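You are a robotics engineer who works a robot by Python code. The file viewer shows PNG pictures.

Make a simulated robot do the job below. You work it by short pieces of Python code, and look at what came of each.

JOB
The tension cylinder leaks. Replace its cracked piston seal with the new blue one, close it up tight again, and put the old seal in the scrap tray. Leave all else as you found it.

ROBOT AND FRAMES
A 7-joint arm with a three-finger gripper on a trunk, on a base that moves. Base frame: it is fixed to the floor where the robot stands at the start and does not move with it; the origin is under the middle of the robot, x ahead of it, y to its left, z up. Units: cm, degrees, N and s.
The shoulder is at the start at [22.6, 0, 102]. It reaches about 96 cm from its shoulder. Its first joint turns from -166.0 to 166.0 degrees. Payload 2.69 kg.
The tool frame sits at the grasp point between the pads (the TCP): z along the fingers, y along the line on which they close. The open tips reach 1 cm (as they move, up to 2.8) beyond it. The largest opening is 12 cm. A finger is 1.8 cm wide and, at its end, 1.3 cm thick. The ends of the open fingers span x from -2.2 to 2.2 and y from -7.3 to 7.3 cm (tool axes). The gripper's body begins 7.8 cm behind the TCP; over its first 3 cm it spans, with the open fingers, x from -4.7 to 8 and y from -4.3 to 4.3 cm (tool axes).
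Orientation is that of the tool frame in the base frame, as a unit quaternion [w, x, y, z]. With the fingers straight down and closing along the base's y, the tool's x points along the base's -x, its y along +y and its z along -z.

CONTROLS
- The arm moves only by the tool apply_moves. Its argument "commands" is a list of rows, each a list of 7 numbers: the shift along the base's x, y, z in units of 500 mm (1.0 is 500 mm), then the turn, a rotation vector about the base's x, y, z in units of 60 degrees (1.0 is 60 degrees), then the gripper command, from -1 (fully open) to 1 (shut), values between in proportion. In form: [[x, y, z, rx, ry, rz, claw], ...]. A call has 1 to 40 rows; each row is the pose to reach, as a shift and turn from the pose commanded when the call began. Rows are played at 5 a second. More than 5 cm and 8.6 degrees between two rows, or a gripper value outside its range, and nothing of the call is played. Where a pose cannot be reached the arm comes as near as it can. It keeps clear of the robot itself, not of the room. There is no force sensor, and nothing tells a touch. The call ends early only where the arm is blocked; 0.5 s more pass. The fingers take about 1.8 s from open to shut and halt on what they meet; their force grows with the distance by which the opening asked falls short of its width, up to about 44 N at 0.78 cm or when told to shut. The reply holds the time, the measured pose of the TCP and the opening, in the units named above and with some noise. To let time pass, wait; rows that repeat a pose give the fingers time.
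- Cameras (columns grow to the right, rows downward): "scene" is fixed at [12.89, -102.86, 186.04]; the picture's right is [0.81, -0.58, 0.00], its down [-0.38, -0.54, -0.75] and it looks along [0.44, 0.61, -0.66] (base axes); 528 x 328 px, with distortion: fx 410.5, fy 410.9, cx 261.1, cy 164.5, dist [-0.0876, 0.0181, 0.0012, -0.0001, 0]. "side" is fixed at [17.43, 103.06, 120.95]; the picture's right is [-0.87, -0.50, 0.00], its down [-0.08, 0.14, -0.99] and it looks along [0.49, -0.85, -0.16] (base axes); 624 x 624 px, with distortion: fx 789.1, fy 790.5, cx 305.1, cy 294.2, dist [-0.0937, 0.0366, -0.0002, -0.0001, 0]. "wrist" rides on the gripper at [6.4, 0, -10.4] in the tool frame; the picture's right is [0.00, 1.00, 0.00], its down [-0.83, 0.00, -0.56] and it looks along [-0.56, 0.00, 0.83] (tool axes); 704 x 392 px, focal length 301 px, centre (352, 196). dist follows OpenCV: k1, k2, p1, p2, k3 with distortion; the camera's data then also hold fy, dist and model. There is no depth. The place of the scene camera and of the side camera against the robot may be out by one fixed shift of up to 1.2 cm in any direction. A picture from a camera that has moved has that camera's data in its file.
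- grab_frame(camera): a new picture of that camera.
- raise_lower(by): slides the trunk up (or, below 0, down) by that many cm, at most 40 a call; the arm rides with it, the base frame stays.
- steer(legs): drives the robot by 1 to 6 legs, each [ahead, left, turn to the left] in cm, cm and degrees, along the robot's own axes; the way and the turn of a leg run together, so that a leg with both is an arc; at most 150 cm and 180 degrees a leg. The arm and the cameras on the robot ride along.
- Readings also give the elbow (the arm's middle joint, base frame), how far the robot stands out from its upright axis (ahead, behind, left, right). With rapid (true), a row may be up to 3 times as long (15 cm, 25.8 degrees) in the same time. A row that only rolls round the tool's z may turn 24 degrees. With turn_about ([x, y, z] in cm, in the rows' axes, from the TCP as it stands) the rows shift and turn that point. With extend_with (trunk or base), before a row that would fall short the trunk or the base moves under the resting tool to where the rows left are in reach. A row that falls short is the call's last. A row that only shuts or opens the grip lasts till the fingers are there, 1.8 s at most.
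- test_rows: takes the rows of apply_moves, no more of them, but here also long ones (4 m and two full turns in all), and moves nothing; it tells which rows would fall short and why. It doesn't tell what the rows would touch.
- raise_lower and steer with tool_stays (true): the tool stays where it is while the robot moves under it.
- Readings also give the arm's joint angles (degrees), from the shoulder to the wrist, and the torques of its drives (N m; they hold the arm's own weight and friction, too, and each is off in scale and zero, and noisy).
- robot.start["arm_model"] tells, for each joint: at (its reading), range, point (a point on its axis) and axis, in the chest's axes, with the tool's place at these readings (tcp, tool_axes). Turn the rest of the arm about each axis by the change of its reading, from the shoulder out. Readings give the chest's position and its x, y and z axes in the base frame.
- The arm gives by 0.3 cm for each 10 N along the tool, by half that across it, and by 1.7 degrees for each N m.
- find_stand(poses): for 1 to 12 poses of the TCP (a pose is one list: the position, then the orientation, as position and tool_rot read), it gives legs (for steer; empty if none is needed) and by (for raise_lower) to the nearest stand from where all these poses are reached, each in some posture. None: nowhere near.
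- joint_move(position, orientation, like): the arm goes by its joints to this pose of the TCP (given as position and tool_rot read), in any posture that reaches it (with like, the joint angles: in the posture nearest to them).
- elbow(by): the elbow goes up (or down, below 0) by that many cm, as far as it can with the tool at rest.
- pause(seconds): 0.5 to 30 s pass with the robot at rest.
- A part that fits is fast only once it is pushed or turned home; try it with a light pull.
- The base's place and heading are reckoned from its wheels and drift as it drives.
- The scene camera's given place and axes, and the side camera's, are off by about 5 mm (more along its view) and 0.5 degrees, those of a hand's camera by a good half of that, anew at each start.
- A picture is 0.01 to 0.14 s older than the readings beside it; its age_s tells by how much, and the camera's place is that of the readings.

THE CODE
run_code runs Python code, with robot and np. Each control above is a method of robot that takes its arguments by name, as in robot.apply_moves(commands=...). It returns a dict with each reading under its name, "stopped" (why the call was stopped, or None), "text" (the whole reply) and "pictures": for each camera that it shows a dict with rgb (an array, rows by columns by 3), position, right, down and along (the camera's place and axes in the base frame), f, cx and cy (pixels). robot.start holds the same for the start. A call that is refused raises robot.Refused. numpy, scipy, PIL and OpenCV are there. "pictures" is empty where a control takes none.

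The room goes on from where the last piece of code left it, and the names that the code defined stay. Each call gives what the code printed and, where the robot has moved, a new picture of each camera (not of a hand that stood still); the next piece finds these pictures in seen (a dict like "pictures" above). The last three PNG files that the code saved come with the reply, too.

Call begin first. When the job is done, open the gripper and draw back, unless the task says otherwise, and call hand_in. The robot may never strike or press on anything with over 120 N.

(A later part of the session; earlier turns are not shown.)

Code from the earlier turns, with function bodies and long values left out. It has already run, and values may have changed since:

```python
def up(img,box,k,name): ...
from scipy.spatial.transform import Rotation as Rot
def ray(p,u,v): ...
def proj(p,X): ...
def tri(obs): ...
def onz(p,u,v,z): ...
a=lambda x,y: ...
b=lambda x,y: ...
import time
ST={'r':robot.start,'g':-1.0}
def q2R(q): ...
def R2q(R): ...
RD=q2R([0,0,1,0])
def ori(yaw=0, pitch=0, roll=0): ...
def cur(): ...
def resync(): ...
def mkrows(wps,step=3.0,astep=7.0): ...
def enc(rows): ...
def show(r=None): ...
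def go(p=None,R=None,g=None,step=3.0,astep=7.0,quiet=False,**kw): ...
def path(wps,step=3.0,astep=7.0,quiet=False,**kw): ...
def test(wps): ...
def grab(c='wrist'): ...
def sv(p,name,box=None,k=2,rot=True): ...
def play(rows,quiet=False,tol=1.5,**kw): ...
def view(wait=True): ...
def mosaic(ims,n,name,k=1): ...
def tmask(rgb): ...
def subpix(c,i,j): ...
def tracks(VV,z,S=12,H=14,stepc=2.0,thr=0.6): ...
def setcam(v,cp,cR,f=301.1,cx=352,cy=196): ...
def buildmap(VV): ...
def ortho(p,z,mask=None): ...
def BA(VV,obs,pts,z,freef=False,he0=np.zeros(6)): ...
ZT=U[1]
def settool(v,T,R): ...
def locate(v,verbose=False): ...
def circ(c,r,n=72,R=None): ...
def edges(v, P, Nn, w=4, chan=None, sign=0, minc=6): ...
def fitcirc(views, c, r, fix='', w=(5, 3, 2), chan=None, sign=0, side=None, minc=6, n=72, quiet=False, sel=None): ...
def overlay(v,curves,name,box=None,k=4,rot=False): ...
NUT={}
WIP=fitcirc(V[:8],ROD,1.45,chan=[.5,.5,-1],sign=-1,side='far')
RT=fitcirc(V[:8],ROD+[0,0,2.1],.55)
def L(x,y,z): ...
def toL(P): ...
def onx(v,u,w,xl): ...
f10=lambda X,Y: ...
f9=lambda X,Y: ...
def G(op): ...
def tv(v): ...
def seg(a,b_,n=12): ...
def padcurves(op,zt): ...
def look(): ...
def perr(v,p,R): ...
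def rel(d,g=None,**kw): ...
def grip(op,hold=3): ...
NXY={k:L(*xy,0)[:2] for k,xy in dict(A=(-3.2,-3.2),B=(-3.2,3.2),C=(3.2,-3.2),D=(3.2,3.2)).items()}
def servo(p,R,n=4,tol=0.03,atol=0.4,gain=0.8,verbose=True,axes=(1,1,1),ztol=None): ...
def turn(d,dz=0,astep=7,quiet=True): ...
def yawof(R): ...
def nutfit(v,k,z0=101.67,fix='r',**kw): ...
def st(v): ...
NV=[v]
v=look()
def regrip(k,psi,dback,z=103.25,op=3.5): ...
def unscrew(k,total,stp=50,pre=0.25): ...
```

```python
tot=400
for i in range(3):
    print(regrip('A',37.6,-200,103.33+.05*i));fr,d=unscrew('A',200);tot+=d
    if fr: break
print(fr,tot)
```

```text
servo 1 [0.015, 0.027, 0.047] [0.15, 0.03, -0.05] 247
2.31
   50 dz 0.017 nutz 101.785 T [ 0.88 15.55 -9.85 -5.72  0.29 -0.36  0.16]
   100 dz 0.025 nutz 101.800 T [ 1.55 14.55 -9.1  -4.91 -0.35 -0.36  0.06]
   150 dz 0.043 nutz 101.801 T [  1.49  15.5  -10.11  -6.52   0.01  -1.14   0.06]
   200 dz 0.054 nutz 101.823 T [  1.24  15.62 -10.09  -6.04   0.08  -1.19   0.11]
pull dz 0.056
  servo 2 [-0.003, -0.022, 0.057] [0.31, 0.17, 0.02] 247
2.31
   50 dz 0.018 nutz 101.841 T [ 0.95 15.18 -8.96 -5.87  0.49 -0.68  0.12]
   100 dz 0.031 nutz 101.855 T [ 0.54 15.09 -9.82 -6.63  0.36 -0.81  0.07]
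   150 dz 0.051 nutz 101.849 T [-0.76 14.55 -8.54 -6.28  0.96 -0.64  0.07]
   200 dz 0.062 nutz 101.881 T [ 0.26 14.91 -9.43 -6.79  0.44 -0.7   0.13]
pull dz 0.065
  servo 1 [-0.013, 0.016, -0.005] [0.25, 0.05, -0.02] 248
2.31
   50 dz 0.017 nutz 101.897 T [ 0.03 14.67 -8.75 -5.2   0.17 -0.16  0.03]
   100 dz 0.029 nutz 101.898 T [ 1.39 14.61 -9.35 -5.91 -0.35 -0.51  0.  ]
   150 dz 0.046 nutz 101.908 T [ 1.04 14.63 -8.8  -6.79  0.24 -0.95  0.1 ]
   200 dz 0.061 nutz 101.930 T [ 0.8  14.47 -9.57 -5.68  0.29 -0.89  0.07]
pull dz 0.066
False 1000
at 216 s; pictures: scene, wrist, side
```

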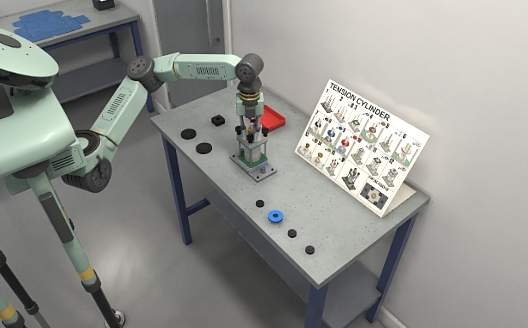

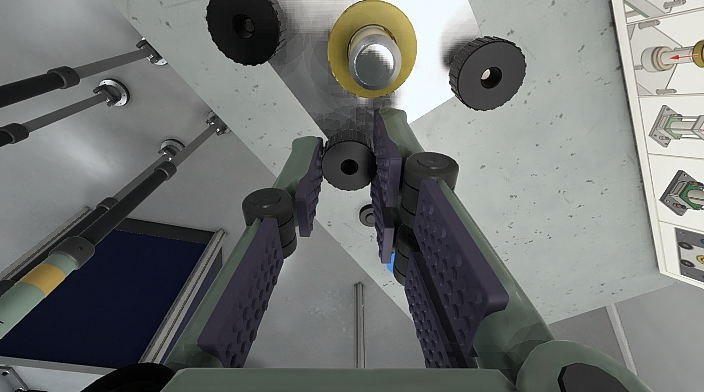

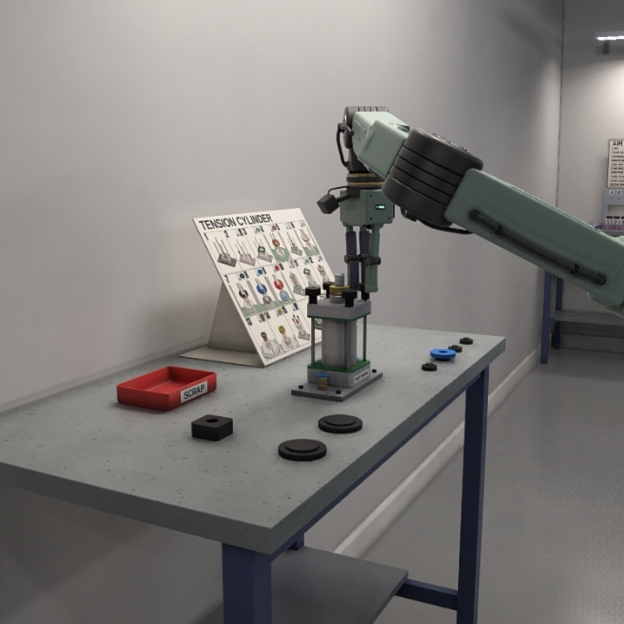

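```python
t0=time.time()
for i in range(4):
    print(regrip('A',37.6,-200,103.23+tot/3600));fr,d=unscrew('A',200);tot+=d
    if fr: break
print(fr,tot,time.time()-t0)
```

```text
servo 1 [0.012, -0.041, -0.025] [0.27, 0.13, -0.12] 246
2.31
   50 dz 0.015 nutz 101.955 T [-0.15 14.92 -9.06 -5.23  0.25 -0.22  0.05]
   100 dz 0.030 nutz 101.960 T [ 0.03 14.31 -9.23 -6.7   0.21 -0.25  0.14]
   150 dz 0.044 nutz 101.964 T [ 0.38 13.88 -9.19 -6.68  0.16 -0.19  0.05]
   200 dz 0.055 nutz 101.993 T [ 0.49 15.17 -9.23 -6.16  0.3  -0.36  0.03]
pull dz 0.056
  servo 2 [-0.026, -0.024, 0.022] [0.12, 0.02, 0.03] 247
2.32
   50 dz 0.017 nutz 102.010 T [ 0.09 14.55 -8.84 -4.92  0.26 -0.17  0.06]
   100 dz 0.028 nutz 102.016 T [ 0.71 14.91 -9.3  -5.85  0.41 -0.82  0.02]
   150 dz 0.050 nutz 102.024 T [ 0.14 14.79 -9.39 -6.85  0.46 -1.04  0.03]
   200 dz 0.071 nutz 102.041 T [-0.4  14.8  -8.74 -7.32  0.95 -0.85  0.09]
pull dz 0.072
  servo 1 [-0.001, 0.018, 0.025] [0.28, 0.13, -0.09] 249
2.28
   50 dz 0.297 nutz 102.358 T [ 0.35 13.07 -7.47 -4.48 -0.09  0.02  0.05]
pull dz 0.575
True 1450 61.07665801048279
at 284 s; pictures: scene, wrist, side
```

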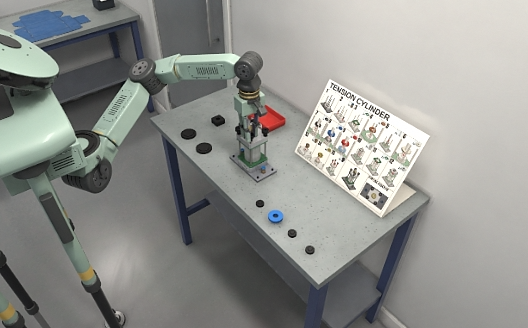

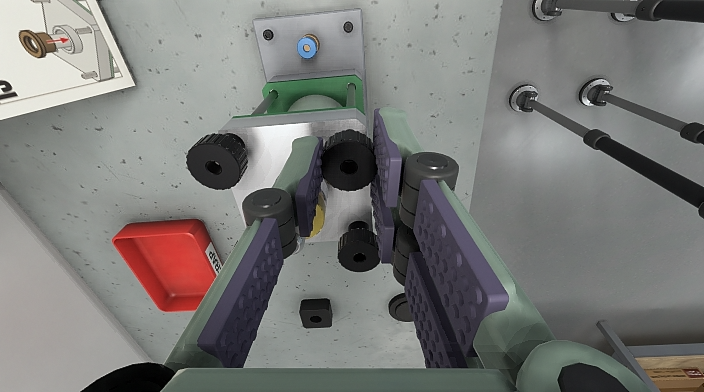

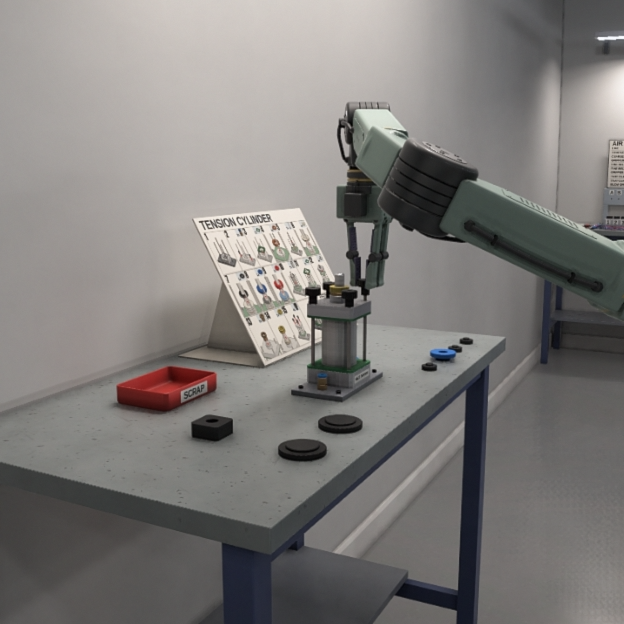

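```python
PARK=dict(A=(76.5,-27),B=(76.5,-33.5),C=(83,-23),D=(83,-29.5))
def parknut(k,psi=90):
    rel((0,0,2.5),step=.5,quiet=True);v=look()
    go((*ST['p'][:2],109.0),step=1.5,quiet=True)
    y0=round(yawof(ST['R'])[0],1);y0=y0+360 if y0<-50 else y0
    turn(psi-y0,astep=8)
    go((*PARK[k],109),ori(psi),step=2.5,quiet=True)
    go((*PARK[k],90.2),ori(psi),step=2.5,quiet=True)
    v=servo((*PARK[k],90.2),ori(psi),tol=.15,atol=.3,ztol=.1)
    f=fitcirc([v],v['tp']-[0,0,1.56],1.262,fix='r',sign=1,side='far',w=(3,2));print('in hand',v['tR'].inv().apply(f[:3]-v['tp']))
    rel((0,0,89.14-v['tp'][2]),step=.25,quiet=True);v=look();st(v)
    return v
v=parknut('A')
overlay(v,[circ((*PARK['A'],ZT+2.52),1.262,24)],'a.png',(280,100,420,230),5)
```

```text
servo 1 [0.026, -0.013, -0.042] [0.06, 0.28, 0.11] 79
[76.45, -26.782, 88.428, 1.262] n 41 med 0.24
in hand [-0.21  0.03  1.81]
tp [ 76.43 -26.9   89.18] cmd [ 76.42 -26.79  89.03] ypr [89.87  0.08 -0.3 ] cyaw 90.0 T [-0.02 15.12 -6.85 -2.52  0.    0.03  0.04] op 2.28
at 295 s; pictures: scene, wrist, side, a.png
```

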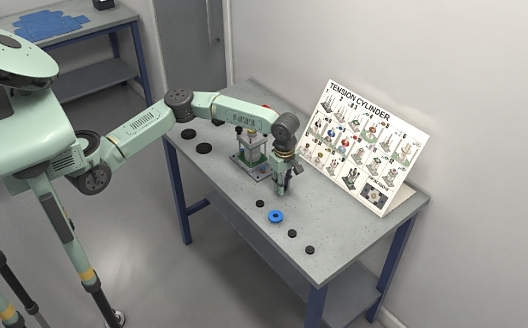

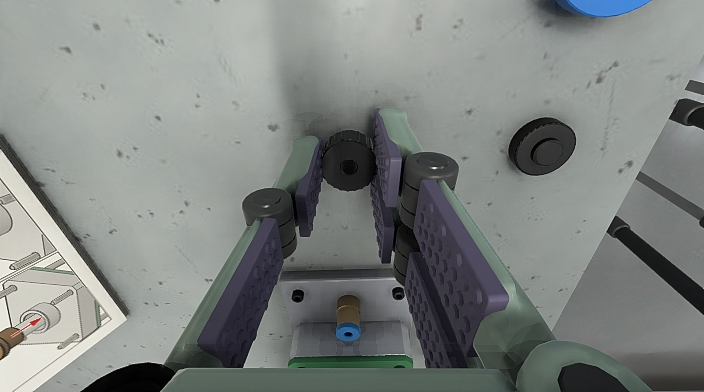

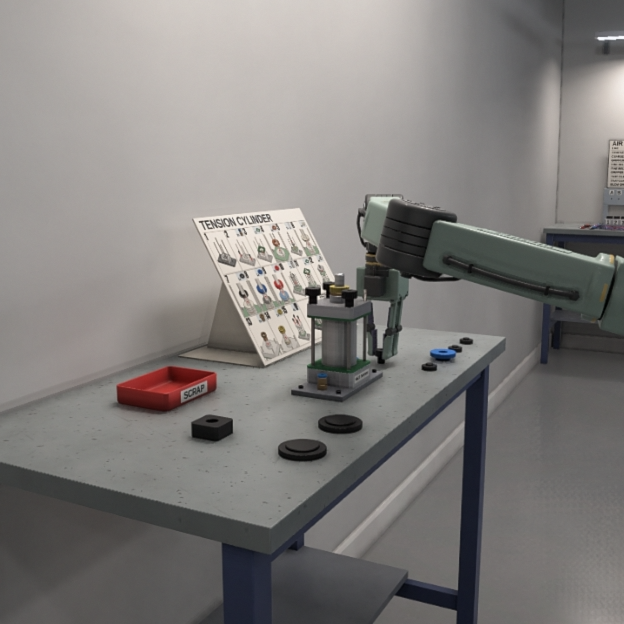

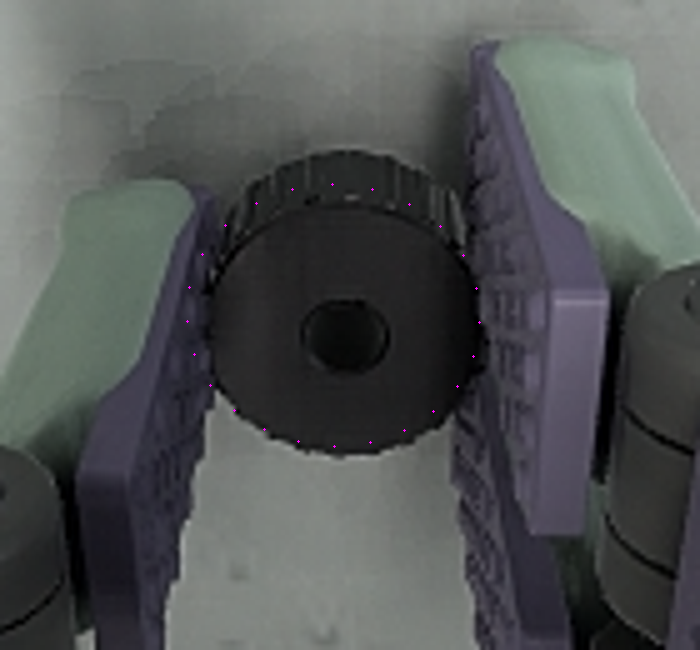

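```python
PARK['C']=(83,-31);PARK['D']=(76.5,-40)
rel((0,0,-.12),quiet=True);v=look();st(v)
rel((0,0,.08),quiet=True)
def release(w0,op,n=3):
    play([(ST['p'],ST['R'],G(w0))]*2+[(ST['p'],ST['R'],G(op))]*n,quiet=True)
release(2.6,3.8)
v=look();st(v)
rel((0,0,3),step=1,quiet=True);v=look()
f=fitcirc([v],(*PARK['A'],ZT+2.52),1.262,fix='rz',sign=1,side='far',w=(5,3,2))
overlay(v,[circ(f[:3],1.262,24)],'a.png',(280,70,420,200),5)
```

```text
tp [ 76.43 -26.9   89.18] cmd [ 76.42 -26.79  88.91] ypr [89.89  0.08 -0.33] cyaw 90.0 T [ 0.58 15.36 -6.48 -2.38 -0.06  0.11  0.08] op 2.28
tp [ 76.42 -26.9   89.05] cmd [ 76.42 -26.79  88.99] ypr [89.88  0.07 -0.33] cyaw 90.0 T [ 0.2  15.23 -7.72 -2.74 -0.05  0.1   0.03] op 3.87
[76.398, -26.887, 87.657, 1.262] n 40 med 0.16
at 299 s; pictures: scene, wrist, side, a.png
```

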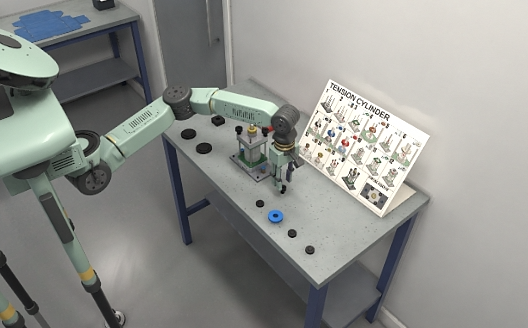

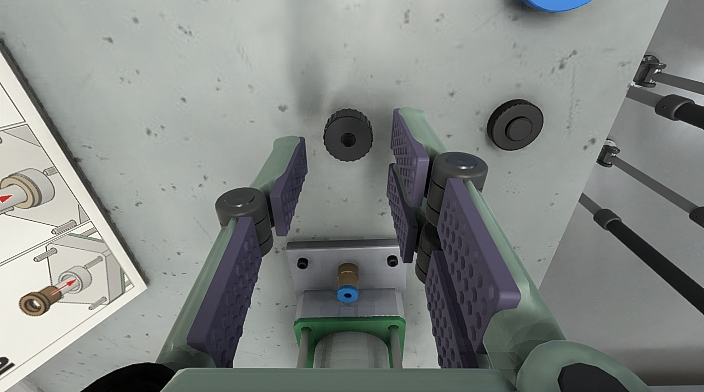

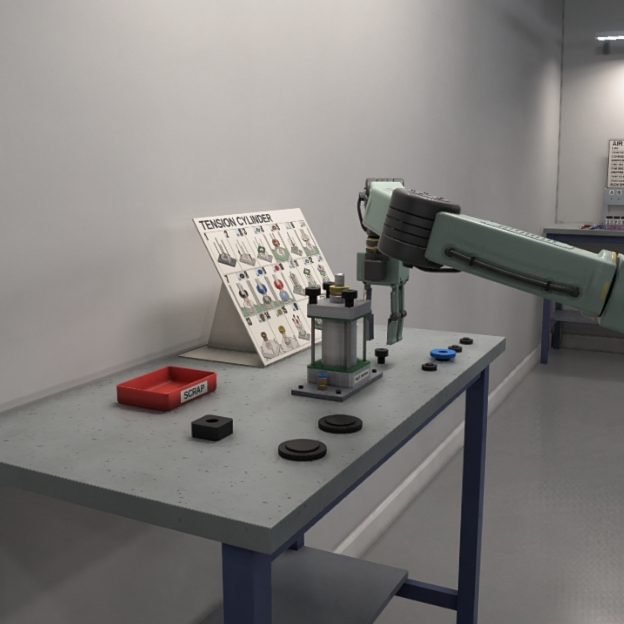

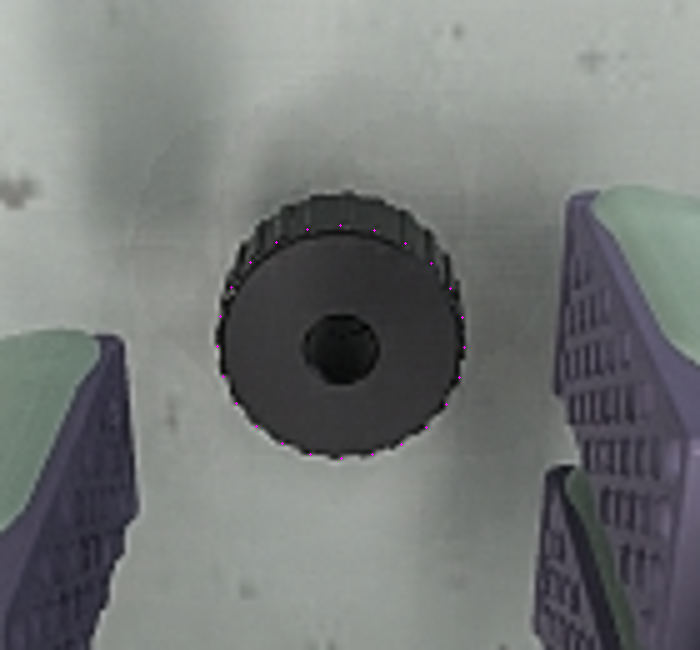

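```python
PARKED={'A':f[:2].copy()}
def yawc():
    y0=yawof(ST['R'])[0];return y0+360 if y0<-55 else y0
def tonut(k,psi):
    go((*ST['p'][:2],109),g=G(3.6),quiet=True)
    go((*NXY[k],109),quiet=True);turn(psi-yawc(),astep=8.4)
    go((*NXY[k],105.3),ori(psi),step=1.5,quiet=True)
def nutoff(k,a,b_):
    tonut(k,a);tot=0;first=True
    while True:
        if first:
            go((*NXY[k],103.25),ori(a),step=.7,quiet=True);servo((*NXY[k],103.25),ori(a),tol=.06,atol=.6,ztol=.08);o=grip(0,5);first=False
        else: o=regrip(k,a,-(b_-a),103.23+tot/3600)
        if not 2.1<o<2.6: print('odd grip',o);return False
        if tot+(b_-a)<1400:
            turn(b_-a,dz=(b_-a)/3600,astep=6);tot+=b_-a;v=look()
            print(k,tot,'op',o,'nutz %.3f'%nutfit(v,k,fix='xyr',z0=v['tp'][2]-1.56)[2],'T',v['T'])
        else:
            fr,d=unscrew(k,b_-a);tot+=d
            if fr: print('free',tot);return True
            if tot>2000: return False
t0=time.time();ok=nutoff('B',-35,150);print(ok,time.time()-t0)
```

```text
servo 1 [0.016, -0.038, -0.001] [0.24, -0.28, -0.08] 255
B 185 op 2.33 nutz 101.722 T [ 1.42 13.52 -8.18 -4.16 -0.53 -0.03  0.07]
  servo 2 [-0.043, -0.01, 0.078] [0.16, -0.23, -0.06] 255
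B 370 op 2.34 nutz 101.766 T [ 1.31 12.53 -7.52 -3.69 -0.67 -0.08  0.02]
  servo 2 [-0.015, -0.033, 0.029] [0.33, -0.39, -0.13] 257
B 555 op 2.32 nutz 101.811 T [ 0.5  12.77 -7.48 -3.51 -0.54  0.07  0.09]
  servo 1 [-0.017, -0.027, -0.001] [0.21, -0.25, 0.13] 256
B 740 op 2.35 nutz 101.863 T [ 1.14 12.63 -8.53 -4.47 -0.27 -0.66  0.06]
  servo 1 [0.039, -0.01, -0.036] [0.28, -0.31, -0.22] 258
B 925 op 2.3 nutz 101.914 T [ 1.41 12.49 -7.59 -3.65 -0.59 -0.03  0.11]
  servo 1 [-0.048, 0.017, -0.042] [0.16, -0.23, -0.01] 259
B 1110 op 2.26 nutz 101.970 T [ 0.93 12.63 -7.08 -3.49 -0.55 -0.09  0.13]
  servo 1 [0.017, 0.026, -0.028] [0.22, -0.39, -0.13] 259
B 1295 op 2.32 nutz 102.033 T [ 0.66 12.35 -7.19 -2.6  -0.81  0.51  0.05]
  servo 0 [-0.025, 0.02, -0.029] [0.26, -0.35, -0.23] 259
   50 dz 0.015 nutz 102.036 T [ 0.1  14.14 -9.51 -3.77 -0.6   0.43  0.04]
   100 dz 0.032 nutz 102.056 T [ 0.93 13.9  -9.51 -4.97 -0.4  -0.41  0.02]
   150 dz 0.256 nutz 102.184 T [ 1.21 12.5  -7.97 -3.8  -0.49 -0.25  0.17]
pull dz 0.530
free 1445
True 175.7620334625244
at 462 s; pictures: scene, wrist, side
```

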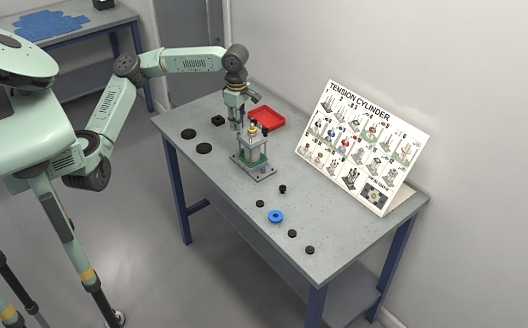

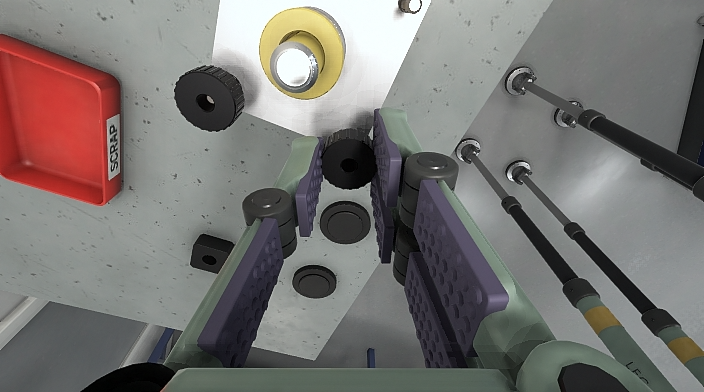

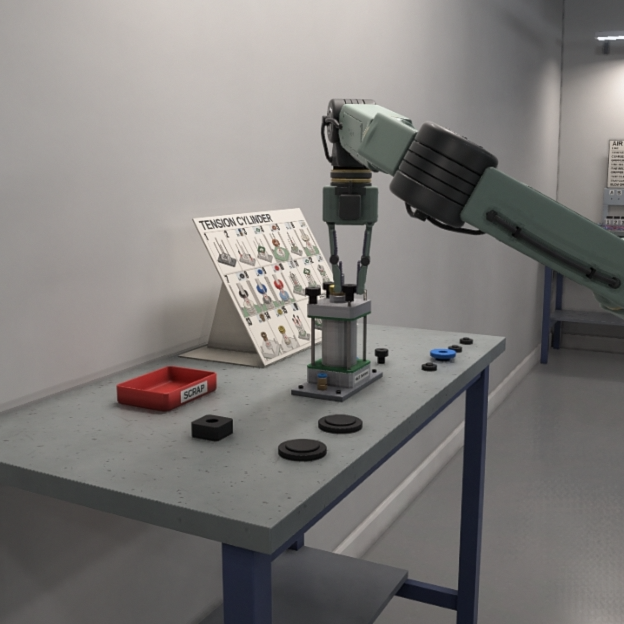

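```python
v=parknut('B')
overlay(v,[circ(v['tp']-[0,0,1.54],1.262,24)],'a.png',(280,100,420,230),5)
sd=grab('side');u,w_=proj(sd,v['tp'])[0].astype(int);sv(sd,'b.png',(u-50,w_-30,u+50,w_+50),8,False)
```

```text
servo 1 [0.026, 0.058, -0.041] [0.2, 0.29, -0.01] 67
[76.448, -33.487, 88.494, 1.262] n 41 med 0.35
in hand [-0.08  0.03  1.75]
tp [ 76.5  -33.62  89.23] cmd [ 76.59 -33.5   89.04] ypr [89.99  0.2  -0.38] cyaw 90.0 T [ 0.12 15.58 -5.82 -2.48 -0.1  -0.01  0.07] op 2.3
at 474 s; pictures: scene, wrist, side, a.png, b.png
```

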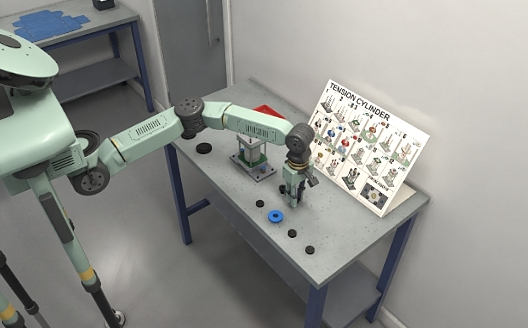

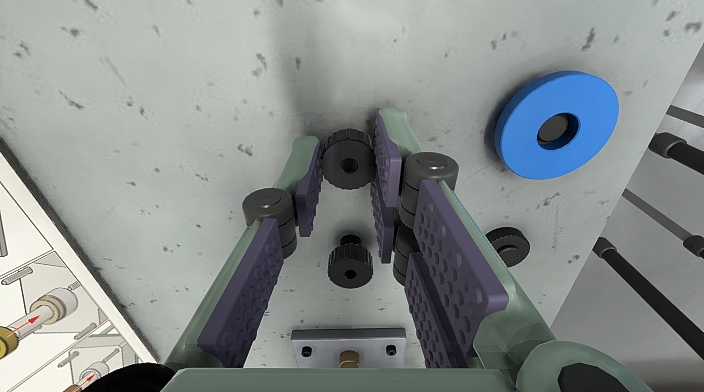

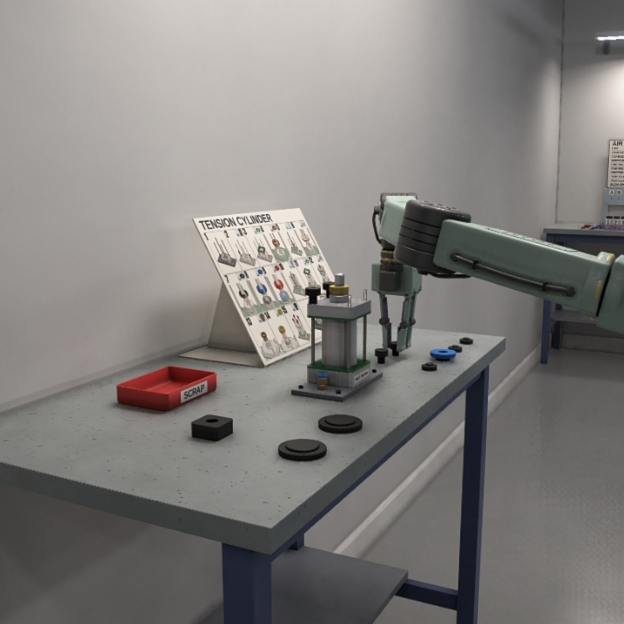

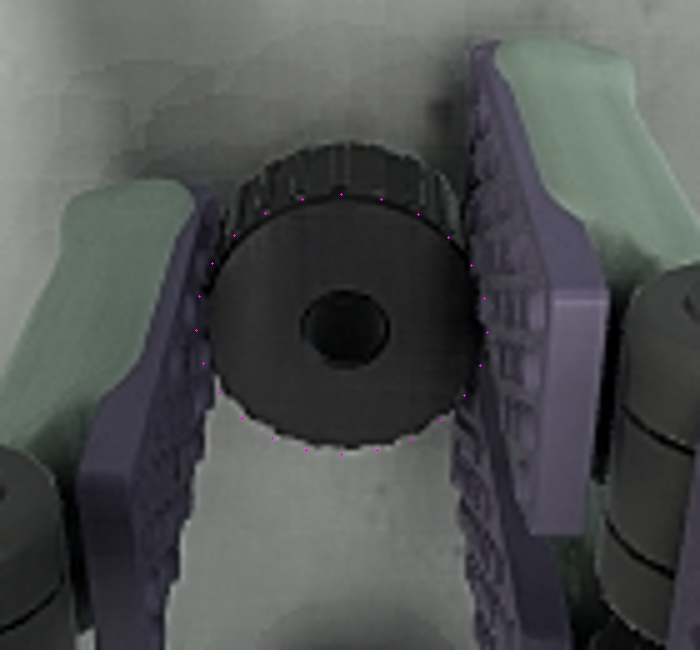

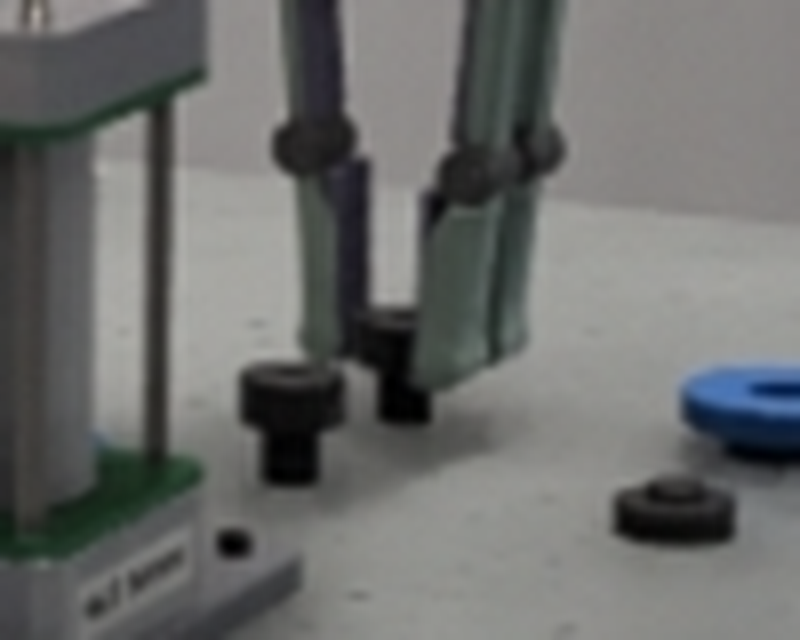

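```python
def letgo(k):
    release(2.6,3.8);rel((0,0,3),step=1,quiet=True);v=look()
    f=fitcirc([v],(*PARK[k],ZT+2.52),1.262,fix='rz',sign=1,side='far',w=(5,3,2));PARKED[k]=f[:2].copy()
letgo('B')
t0=time.time();ok=nutoff('C',125,288);print(ok,time.time()-t0)
```

```text
[76.479, -33.672, 87.657, 1.262] n 41 med 0.14
  servo 3 [0.028, -0.029, 0.017] [-0.05, -0.03, 0.09] 278
C 163 op 2.32 nutz 101.706 T [ 0.53 14.84 -5.8  -4.54  0.01  0.09  0.09]
  servo 1 [-0.004, 0.053, 0.019] [0.02, 0.46, -0.01] 280
C 326 op 2.32 nutz 101.758 T [ 0.29 15.63 -6.96 -5.19  0.33 -0.6  -0.02]
  servo 3 [-0.028, 0.028, -0.012] [-0.05, 0.09, -0.24] 285
C 489 op 2.32 nutz 101.788 T [ 1.   15.56 -6.48 -5.03  0.23 -0.73  0.01]
  servo 1 [0.023, -0.031, 0.078] [-0.2, 0.45, -0.09] 285
C 652 op 2.32 nutz 101.839 T [ 0.43 15.67 -7.01 -4.88  0.27 -0.81  0.09]
  servo 1 [0.029, -0.015, -0.006] [-0.0, 0.24, -0.16] 283
C 815 op 2.32 nutz 101.881 T [-0.6  13.99 -5.29 -4.49  0.31  0.25  0.07]
  servo 1 [0.011, -0.009, 0.052] [-0.1, 0.27, -0.09] 281
C 978 op 2.34 nutz 101.932 T [ 0.11 15.41 -6.53 -6.37  0.78 -0.6  -0.02]
  servo 1 [-0.037, -0.033, 0.029] [-0.21, 0.13, -0.07] 283
C 1141 op 2.29 nutz 101.965 T [-1.76 14.99 -5.89 -6.44  0.95  0.15  0.05]
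  servo 1 [0.034, -0.012, -0.028] [0.01, 0.11, 0.02] 283
C 1304 op 2.32 nutz 102.029 T [-0.23 14.94 -6.04 -4.21 -0.1   1.06  0.05]
  servo 2 [0.024, -0.032, -0.036] [0.2, 0.23, -0.09] 280
   50 dz 0.026 nutz 102.043 T [-0.34 18.99 -9.14 -4.28  0.49 -0.38  0.12]
   100 dz 0.048 nutz 102.061 T [-0.09 18.39 -8.79 -5.36  0.41 -0.44  0.03]
   150 dz 0.327 nutz 102.323 T [ 0.15 15.01 -6.75 -4.38  0.02  0.01  0.11]
pull dz 0.597
free 1454
True 202.70606923103333
at 646 s; pictures: scene, wrist, side
```

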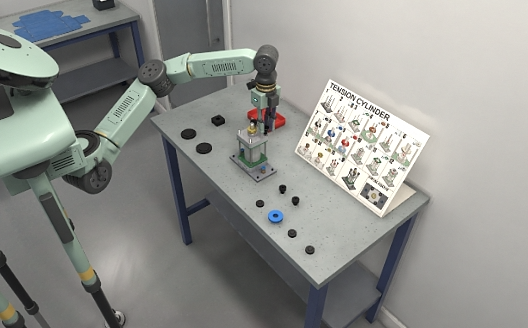

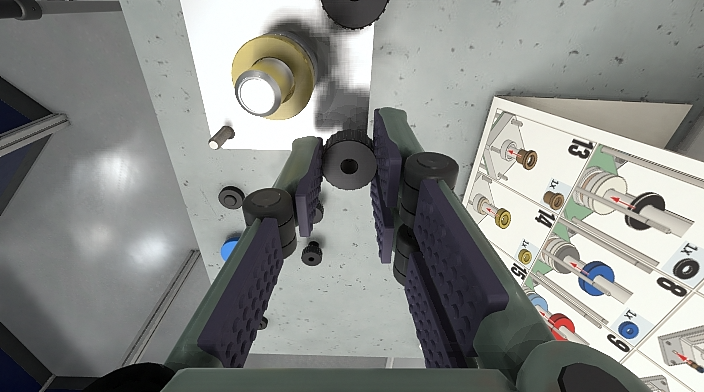

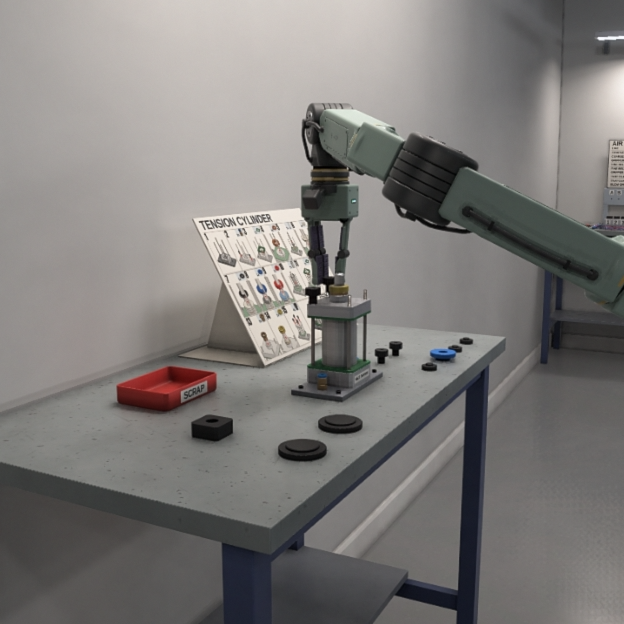

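```python
def parknut(k,psi=90):
    rel((0,0,2.5),step=.5,quiet=True);v=look()
    go((*ST['p'][:2],109.0),step=1.5,quiet=True)
    turn(psi-yawc(),astep=8)
    path([((77,-20,109),ori(psi),1),((*PARK[k],97),ori(psi),1),((*PARK[k],90.2),ori(psi),1)],step=2.5,quiet=True)
    v=servo((*PARK[k],90.2),ori(psi),tol=.15,atol=.3,ztol=.1)
    rel((0,0,89.14-v['tp'][2]),step=.25,quiet=True);v=look();st(v);show()
    overlay(v,[circ(v['tp']-[0,0,1.54],1.262,24)],'a.png',(280,100,420,230),4)
    return v
v=parknut('C')
```

```text
servo 1 [0.008, 0.011, 0.017] [0.17, 0.13, 0.03] 83
tp [ 82.99 -30.92  89.26] cmd [ 83.1  -30.86  89.07] ypr [89.95  0.2  -0.24] cyaw 90.0 T [ 0.63 17.53 -5.04 -0.05 -0.21  0.25  0.02] op 2.33
t 660.2 p [ 83.09 -30.96  89.23] err [-0.01 -0.1   0.16] ypr [90.    0.16 -0.32] open 2.33 J [2.3, 96.5, 85.7, 49.2, 87.9, 97.2, 38.2] T [0.63, 17.53, -5.04, -0.05, -0.21, 0.25, 0.02] elb [58.25, -5.09, 107.88] stop None
at 660 s; pictures: scene, wrist, side, a.png
```

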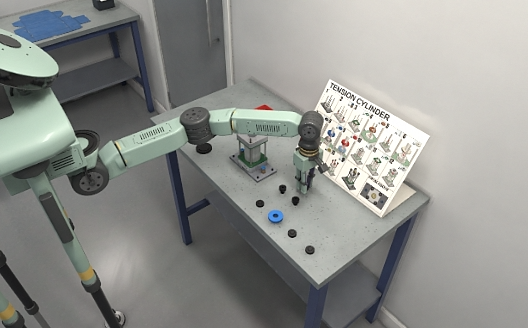

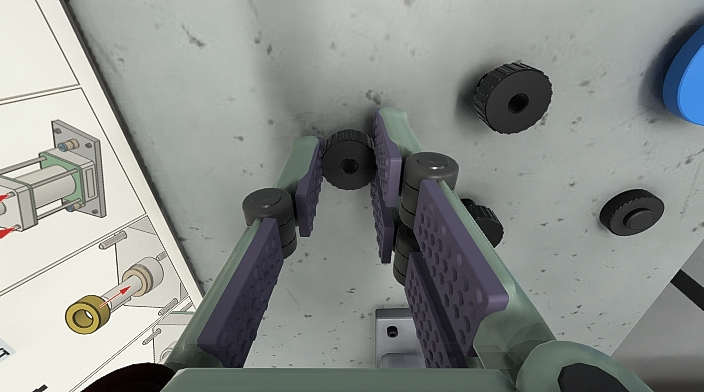

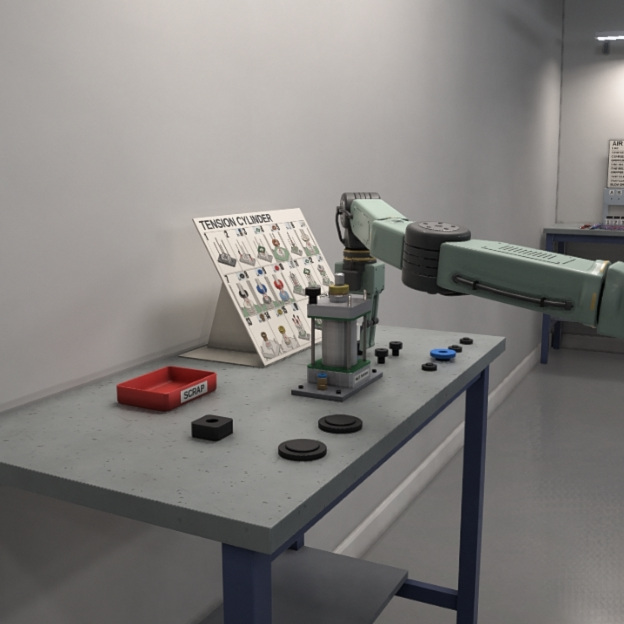

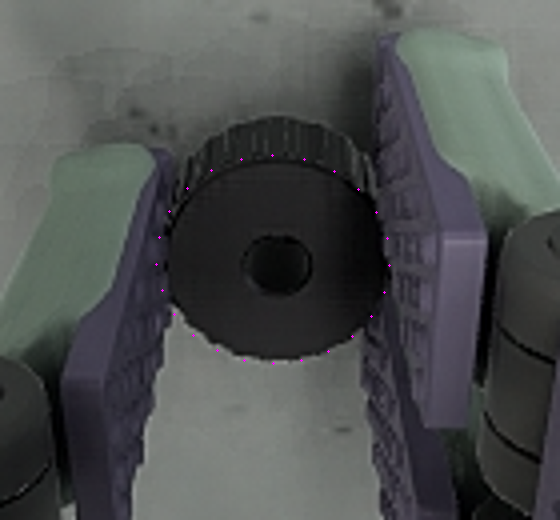

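```python
letgo('C')
path([((83,-31,97),ori(90),G(3.6)),((77,-20,109),ori(90),G(3.6))],quiet=True)
tonut('D',-5)
go((*NXY['D'],103.25),ori(-5),g=G(3.4),step=.7,quiet=True);v=servo((*NXY['D'],103.25),ori(-5),tol=.05,atol=.6,ztol=.08)
overlay(v,[circ(n[:3],n[3],36) for n in [NUT['D'],WIP,RT]],'a.png',(200,30,480,260),4);show()
```

```text
[82.943, -30.919, 87.657, 1.262] n 41 med 0.17
  servo 1 [-0.03, -0.03, 0.038] [0.25, -0.15, -0.13] 291
t 673.3 p [ 79.28  -6.09 103.2 ] err [ 0.04 -0.01  0.04] ypr [-4.82  0.1  -0.23] open 3.36 J [-33.1, 106.9, 75.4, 74.3, 76.6, 108.1, 139.3] T [0.58, 15.16, -6.86, -2.23, -0.01, 0.17, 0.11] elb [53.27, 16.01, 114.75] stop None
at 673 s; pictures: scene, wrist, side, a.png
```

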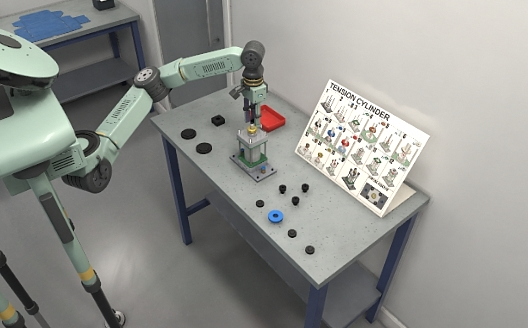

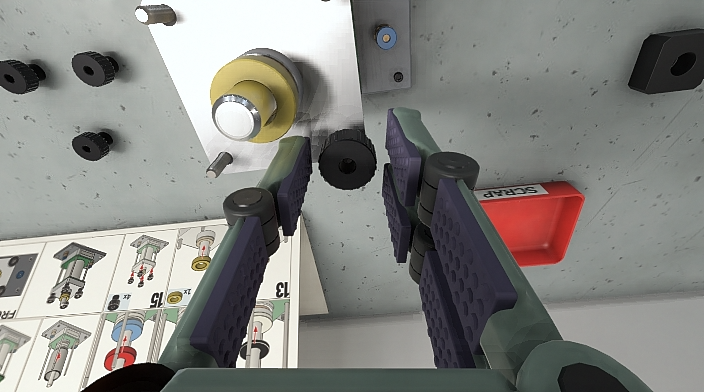

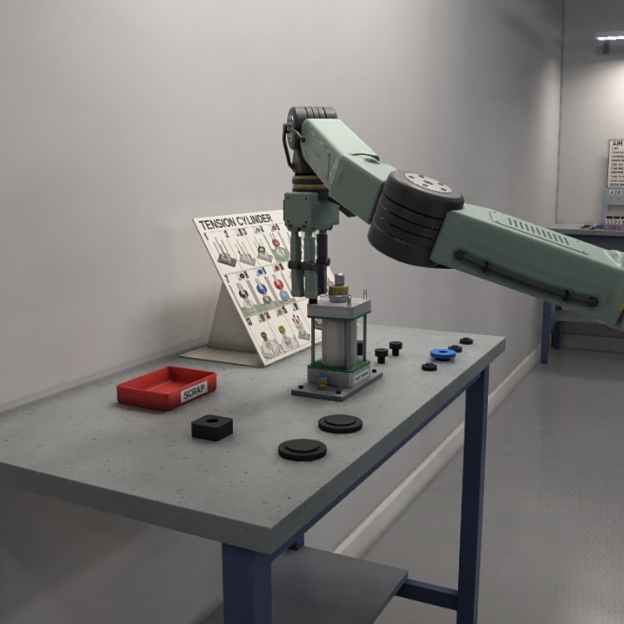

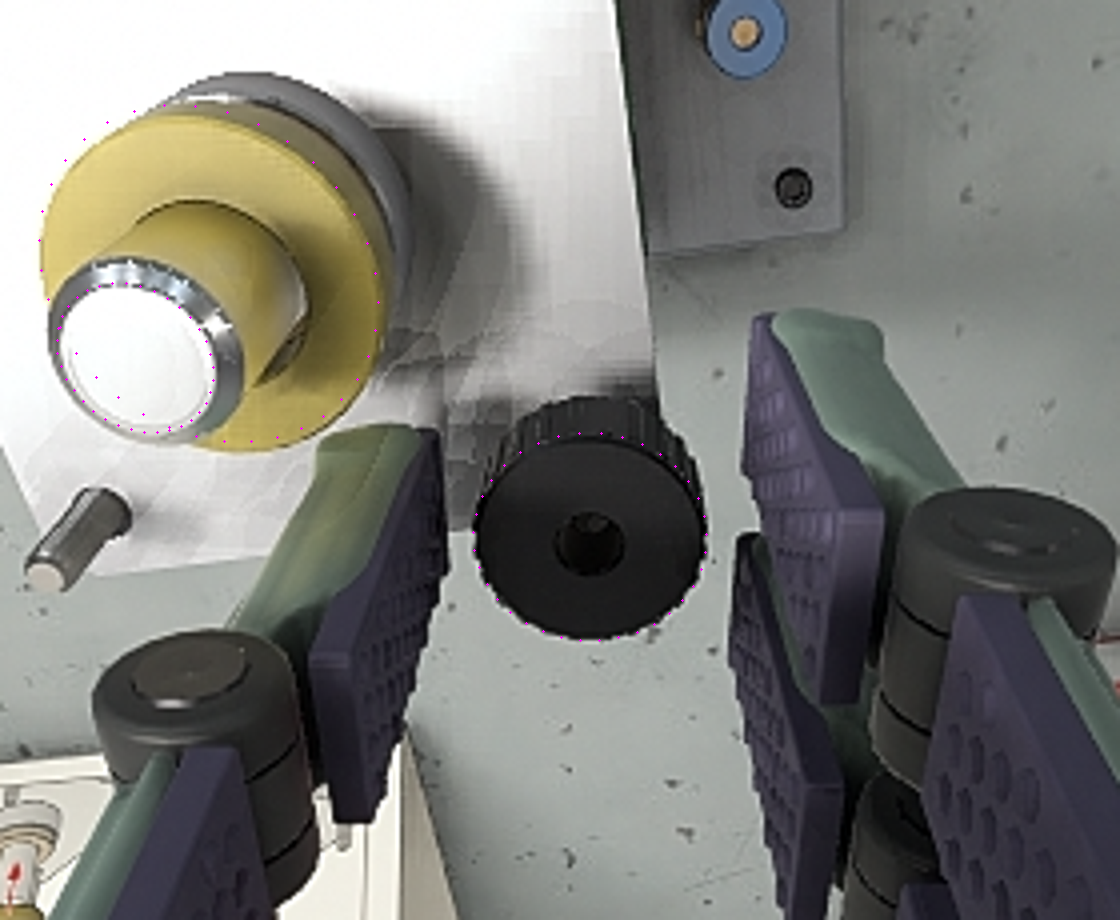

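```python
t0=time.time();tot=0;SW=67
while tot+SW<1400:
    o=grip(0,4)
    if not 2.1<o<2.6: print('odd',o);break
    turn(SW,dz=SW/3600,astep=7);tot+=SW
    if tot%(SW*4)==0:
        v=look();print(tot,o,'nutz %.3f'%nutfit(v,'D',fix='xyr',z0=v['tp'][2]-1.56)[2],v['tp'],v['T'])
    grip(3.4,3);turn(-SW,astep=8.4)
while tot<1700:
    o=grip(0,4);fr,d=unscrew('D',SW,stp=34);tot+=d
    if fr: break
    grip(3.4,3);turn(-SW,astep=8.4)
print(fr,tot,time.time()-t0)
```

```text
268 2.39 nutz 101.744 [ 79.18  -6.12 103.35] [ 0.11 14.44 -7.43 -3.38  0.06  0.07  0.1 ]
536 2.3 nutz 101.804 [ 79.17  -6.12 103.33] [ 0.97 15.42 -8.28 -2.64 -0.5  -0.09  0.03]
804 2.27 nutz 101.873 [ 79.16  -6.16 103.48] [ 1.41 14.56 -7.32 -2.38 -0.62  0.26  0.02]
1072 2.31 nutz 101.952 [ 79.2   -6.07 103.52] [ 1.5  14.39 -7.81 -1.62 -0.6  -0.19 -0.01]
1340 2.29 nutz 102.039 [ 79.18  -6.17 103.62] [ 0.67 14.64 -7.52 -3.43 -0.03 -0.03  0.02]
   34 dz 0.011 nutz 102.036 T [ 0.64 17.53 -9.64 -3.47 -0.53  0.61  0.2 ]
   67 dz 0.024 nutz 102.044 T [ 0.62 17.26 -9.32 -3.64 -0.59  0.55  0.03]
pull dz 0.023
   34 dz 0.011 nutz 102.056 T [ 1.99 17.14 -9.86 -2.74 -0.5  -0.45  0.02]
   67 dz 0.264 nutz 102.209 T [ 1.58 14.69 -7.23 -2.54 -0.68 -0.03  0.09]
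pull dz 0.524
True 1474 184.36353874206543
at 833 s; pictures: scene, wrist, side
```

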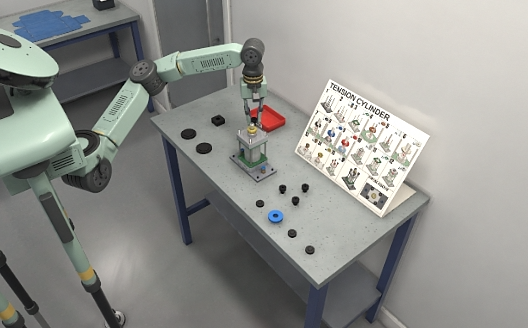

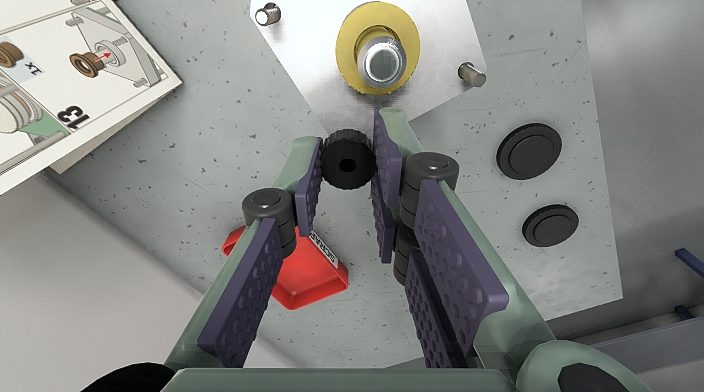

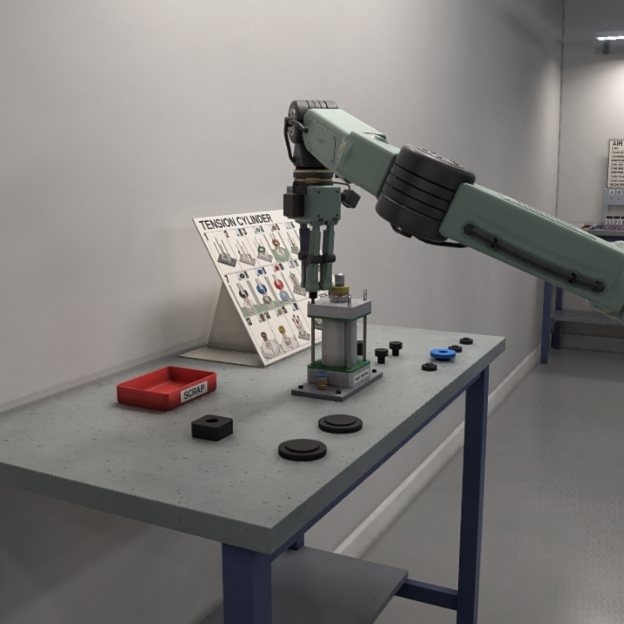

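```python
v=parknut('D')
```

```text
servo 1 [0.02, -0.027, -0.091] [-0.05, 0.02, 0.12] 65
tp [ 76.46 -39.89  89.24] cmd [ 76.56 -39.83  89.04] ypr [89.9  -0.01 -0.11] cyaw 90.1 T [ 0.16 17.51 -5.32 -2.41 -0.15  0.25  0.05] op 2.35
t 845.7 p [ 76.51 -39.98  89.23] err [-0.05 -0.15  0.19] ypr [89.84 -0.   -0.16] open 2.35 J [10.2, 102.1, 96.9, 52.6, 76.3, 91.9, 27.9] T [0.16, 17.51, -5.32, -2.41, -0.15, 0.25, 0.05] elb [56.7, -9.72, 110.74] stop None
at 846 s; pictures: scene, wrist, side, a.png
```

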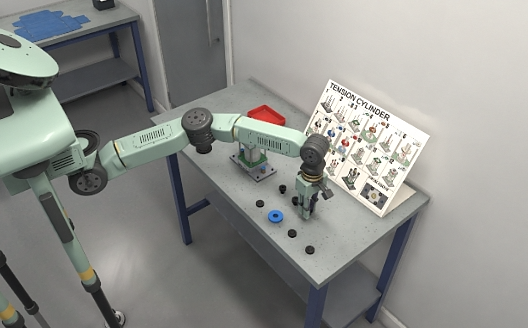

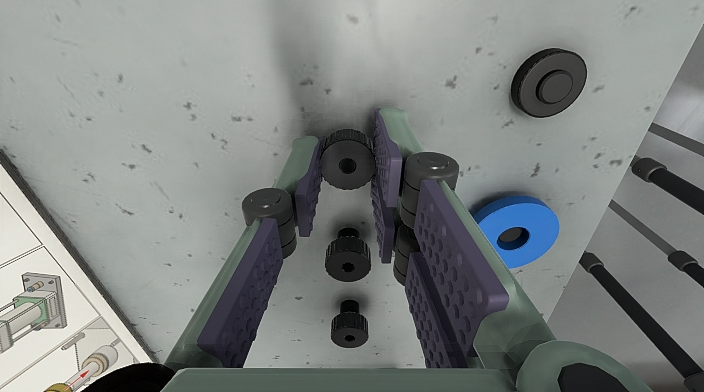

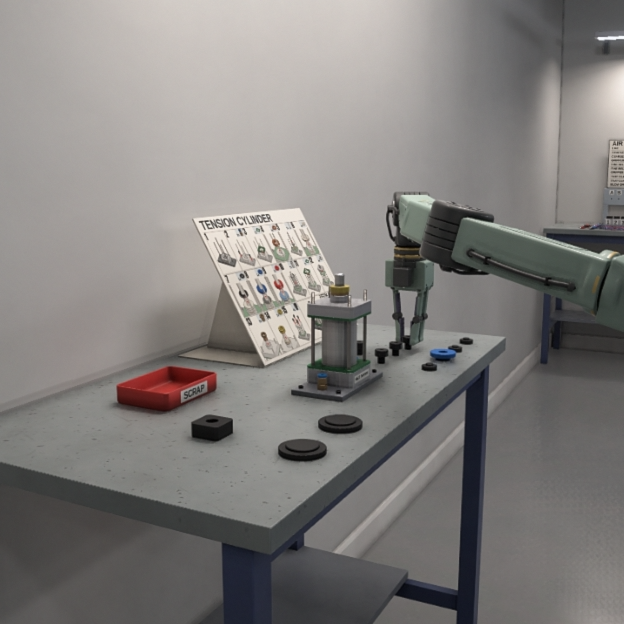

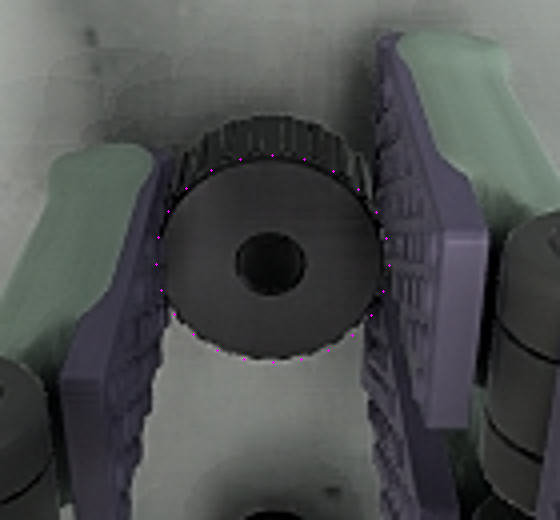

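```python
letgo('D')
path([((76.5,-40,97),ori(90),G(3.8)),((74,-22,109),ori(60),G(12))],quiet=True)
CV=[]
for p,R in [((76.17,-9.46,107.5),ori(92.64)),((76.17,-9.46,107.5),ori(182.64)),((76.17,-9.46,107.5),ori(92.64)),((76.17,-9.46,107.5),ori(2.64)),((70,-9.5,104),ori(2.64,30))]:
    go(p,R,quiet=True);CV.append(look())
overlay(CV[3],[],'a.png',(250,30,450,210),6);overlay(CV[4],[],'b.png',(250,100,450,330),6,True)
```

```text
[76.472, -39.905, 87.657, 1.262] n 40 med 0.2
at 865 s; pictures: scene, wrist, side, a.png, b.png
```

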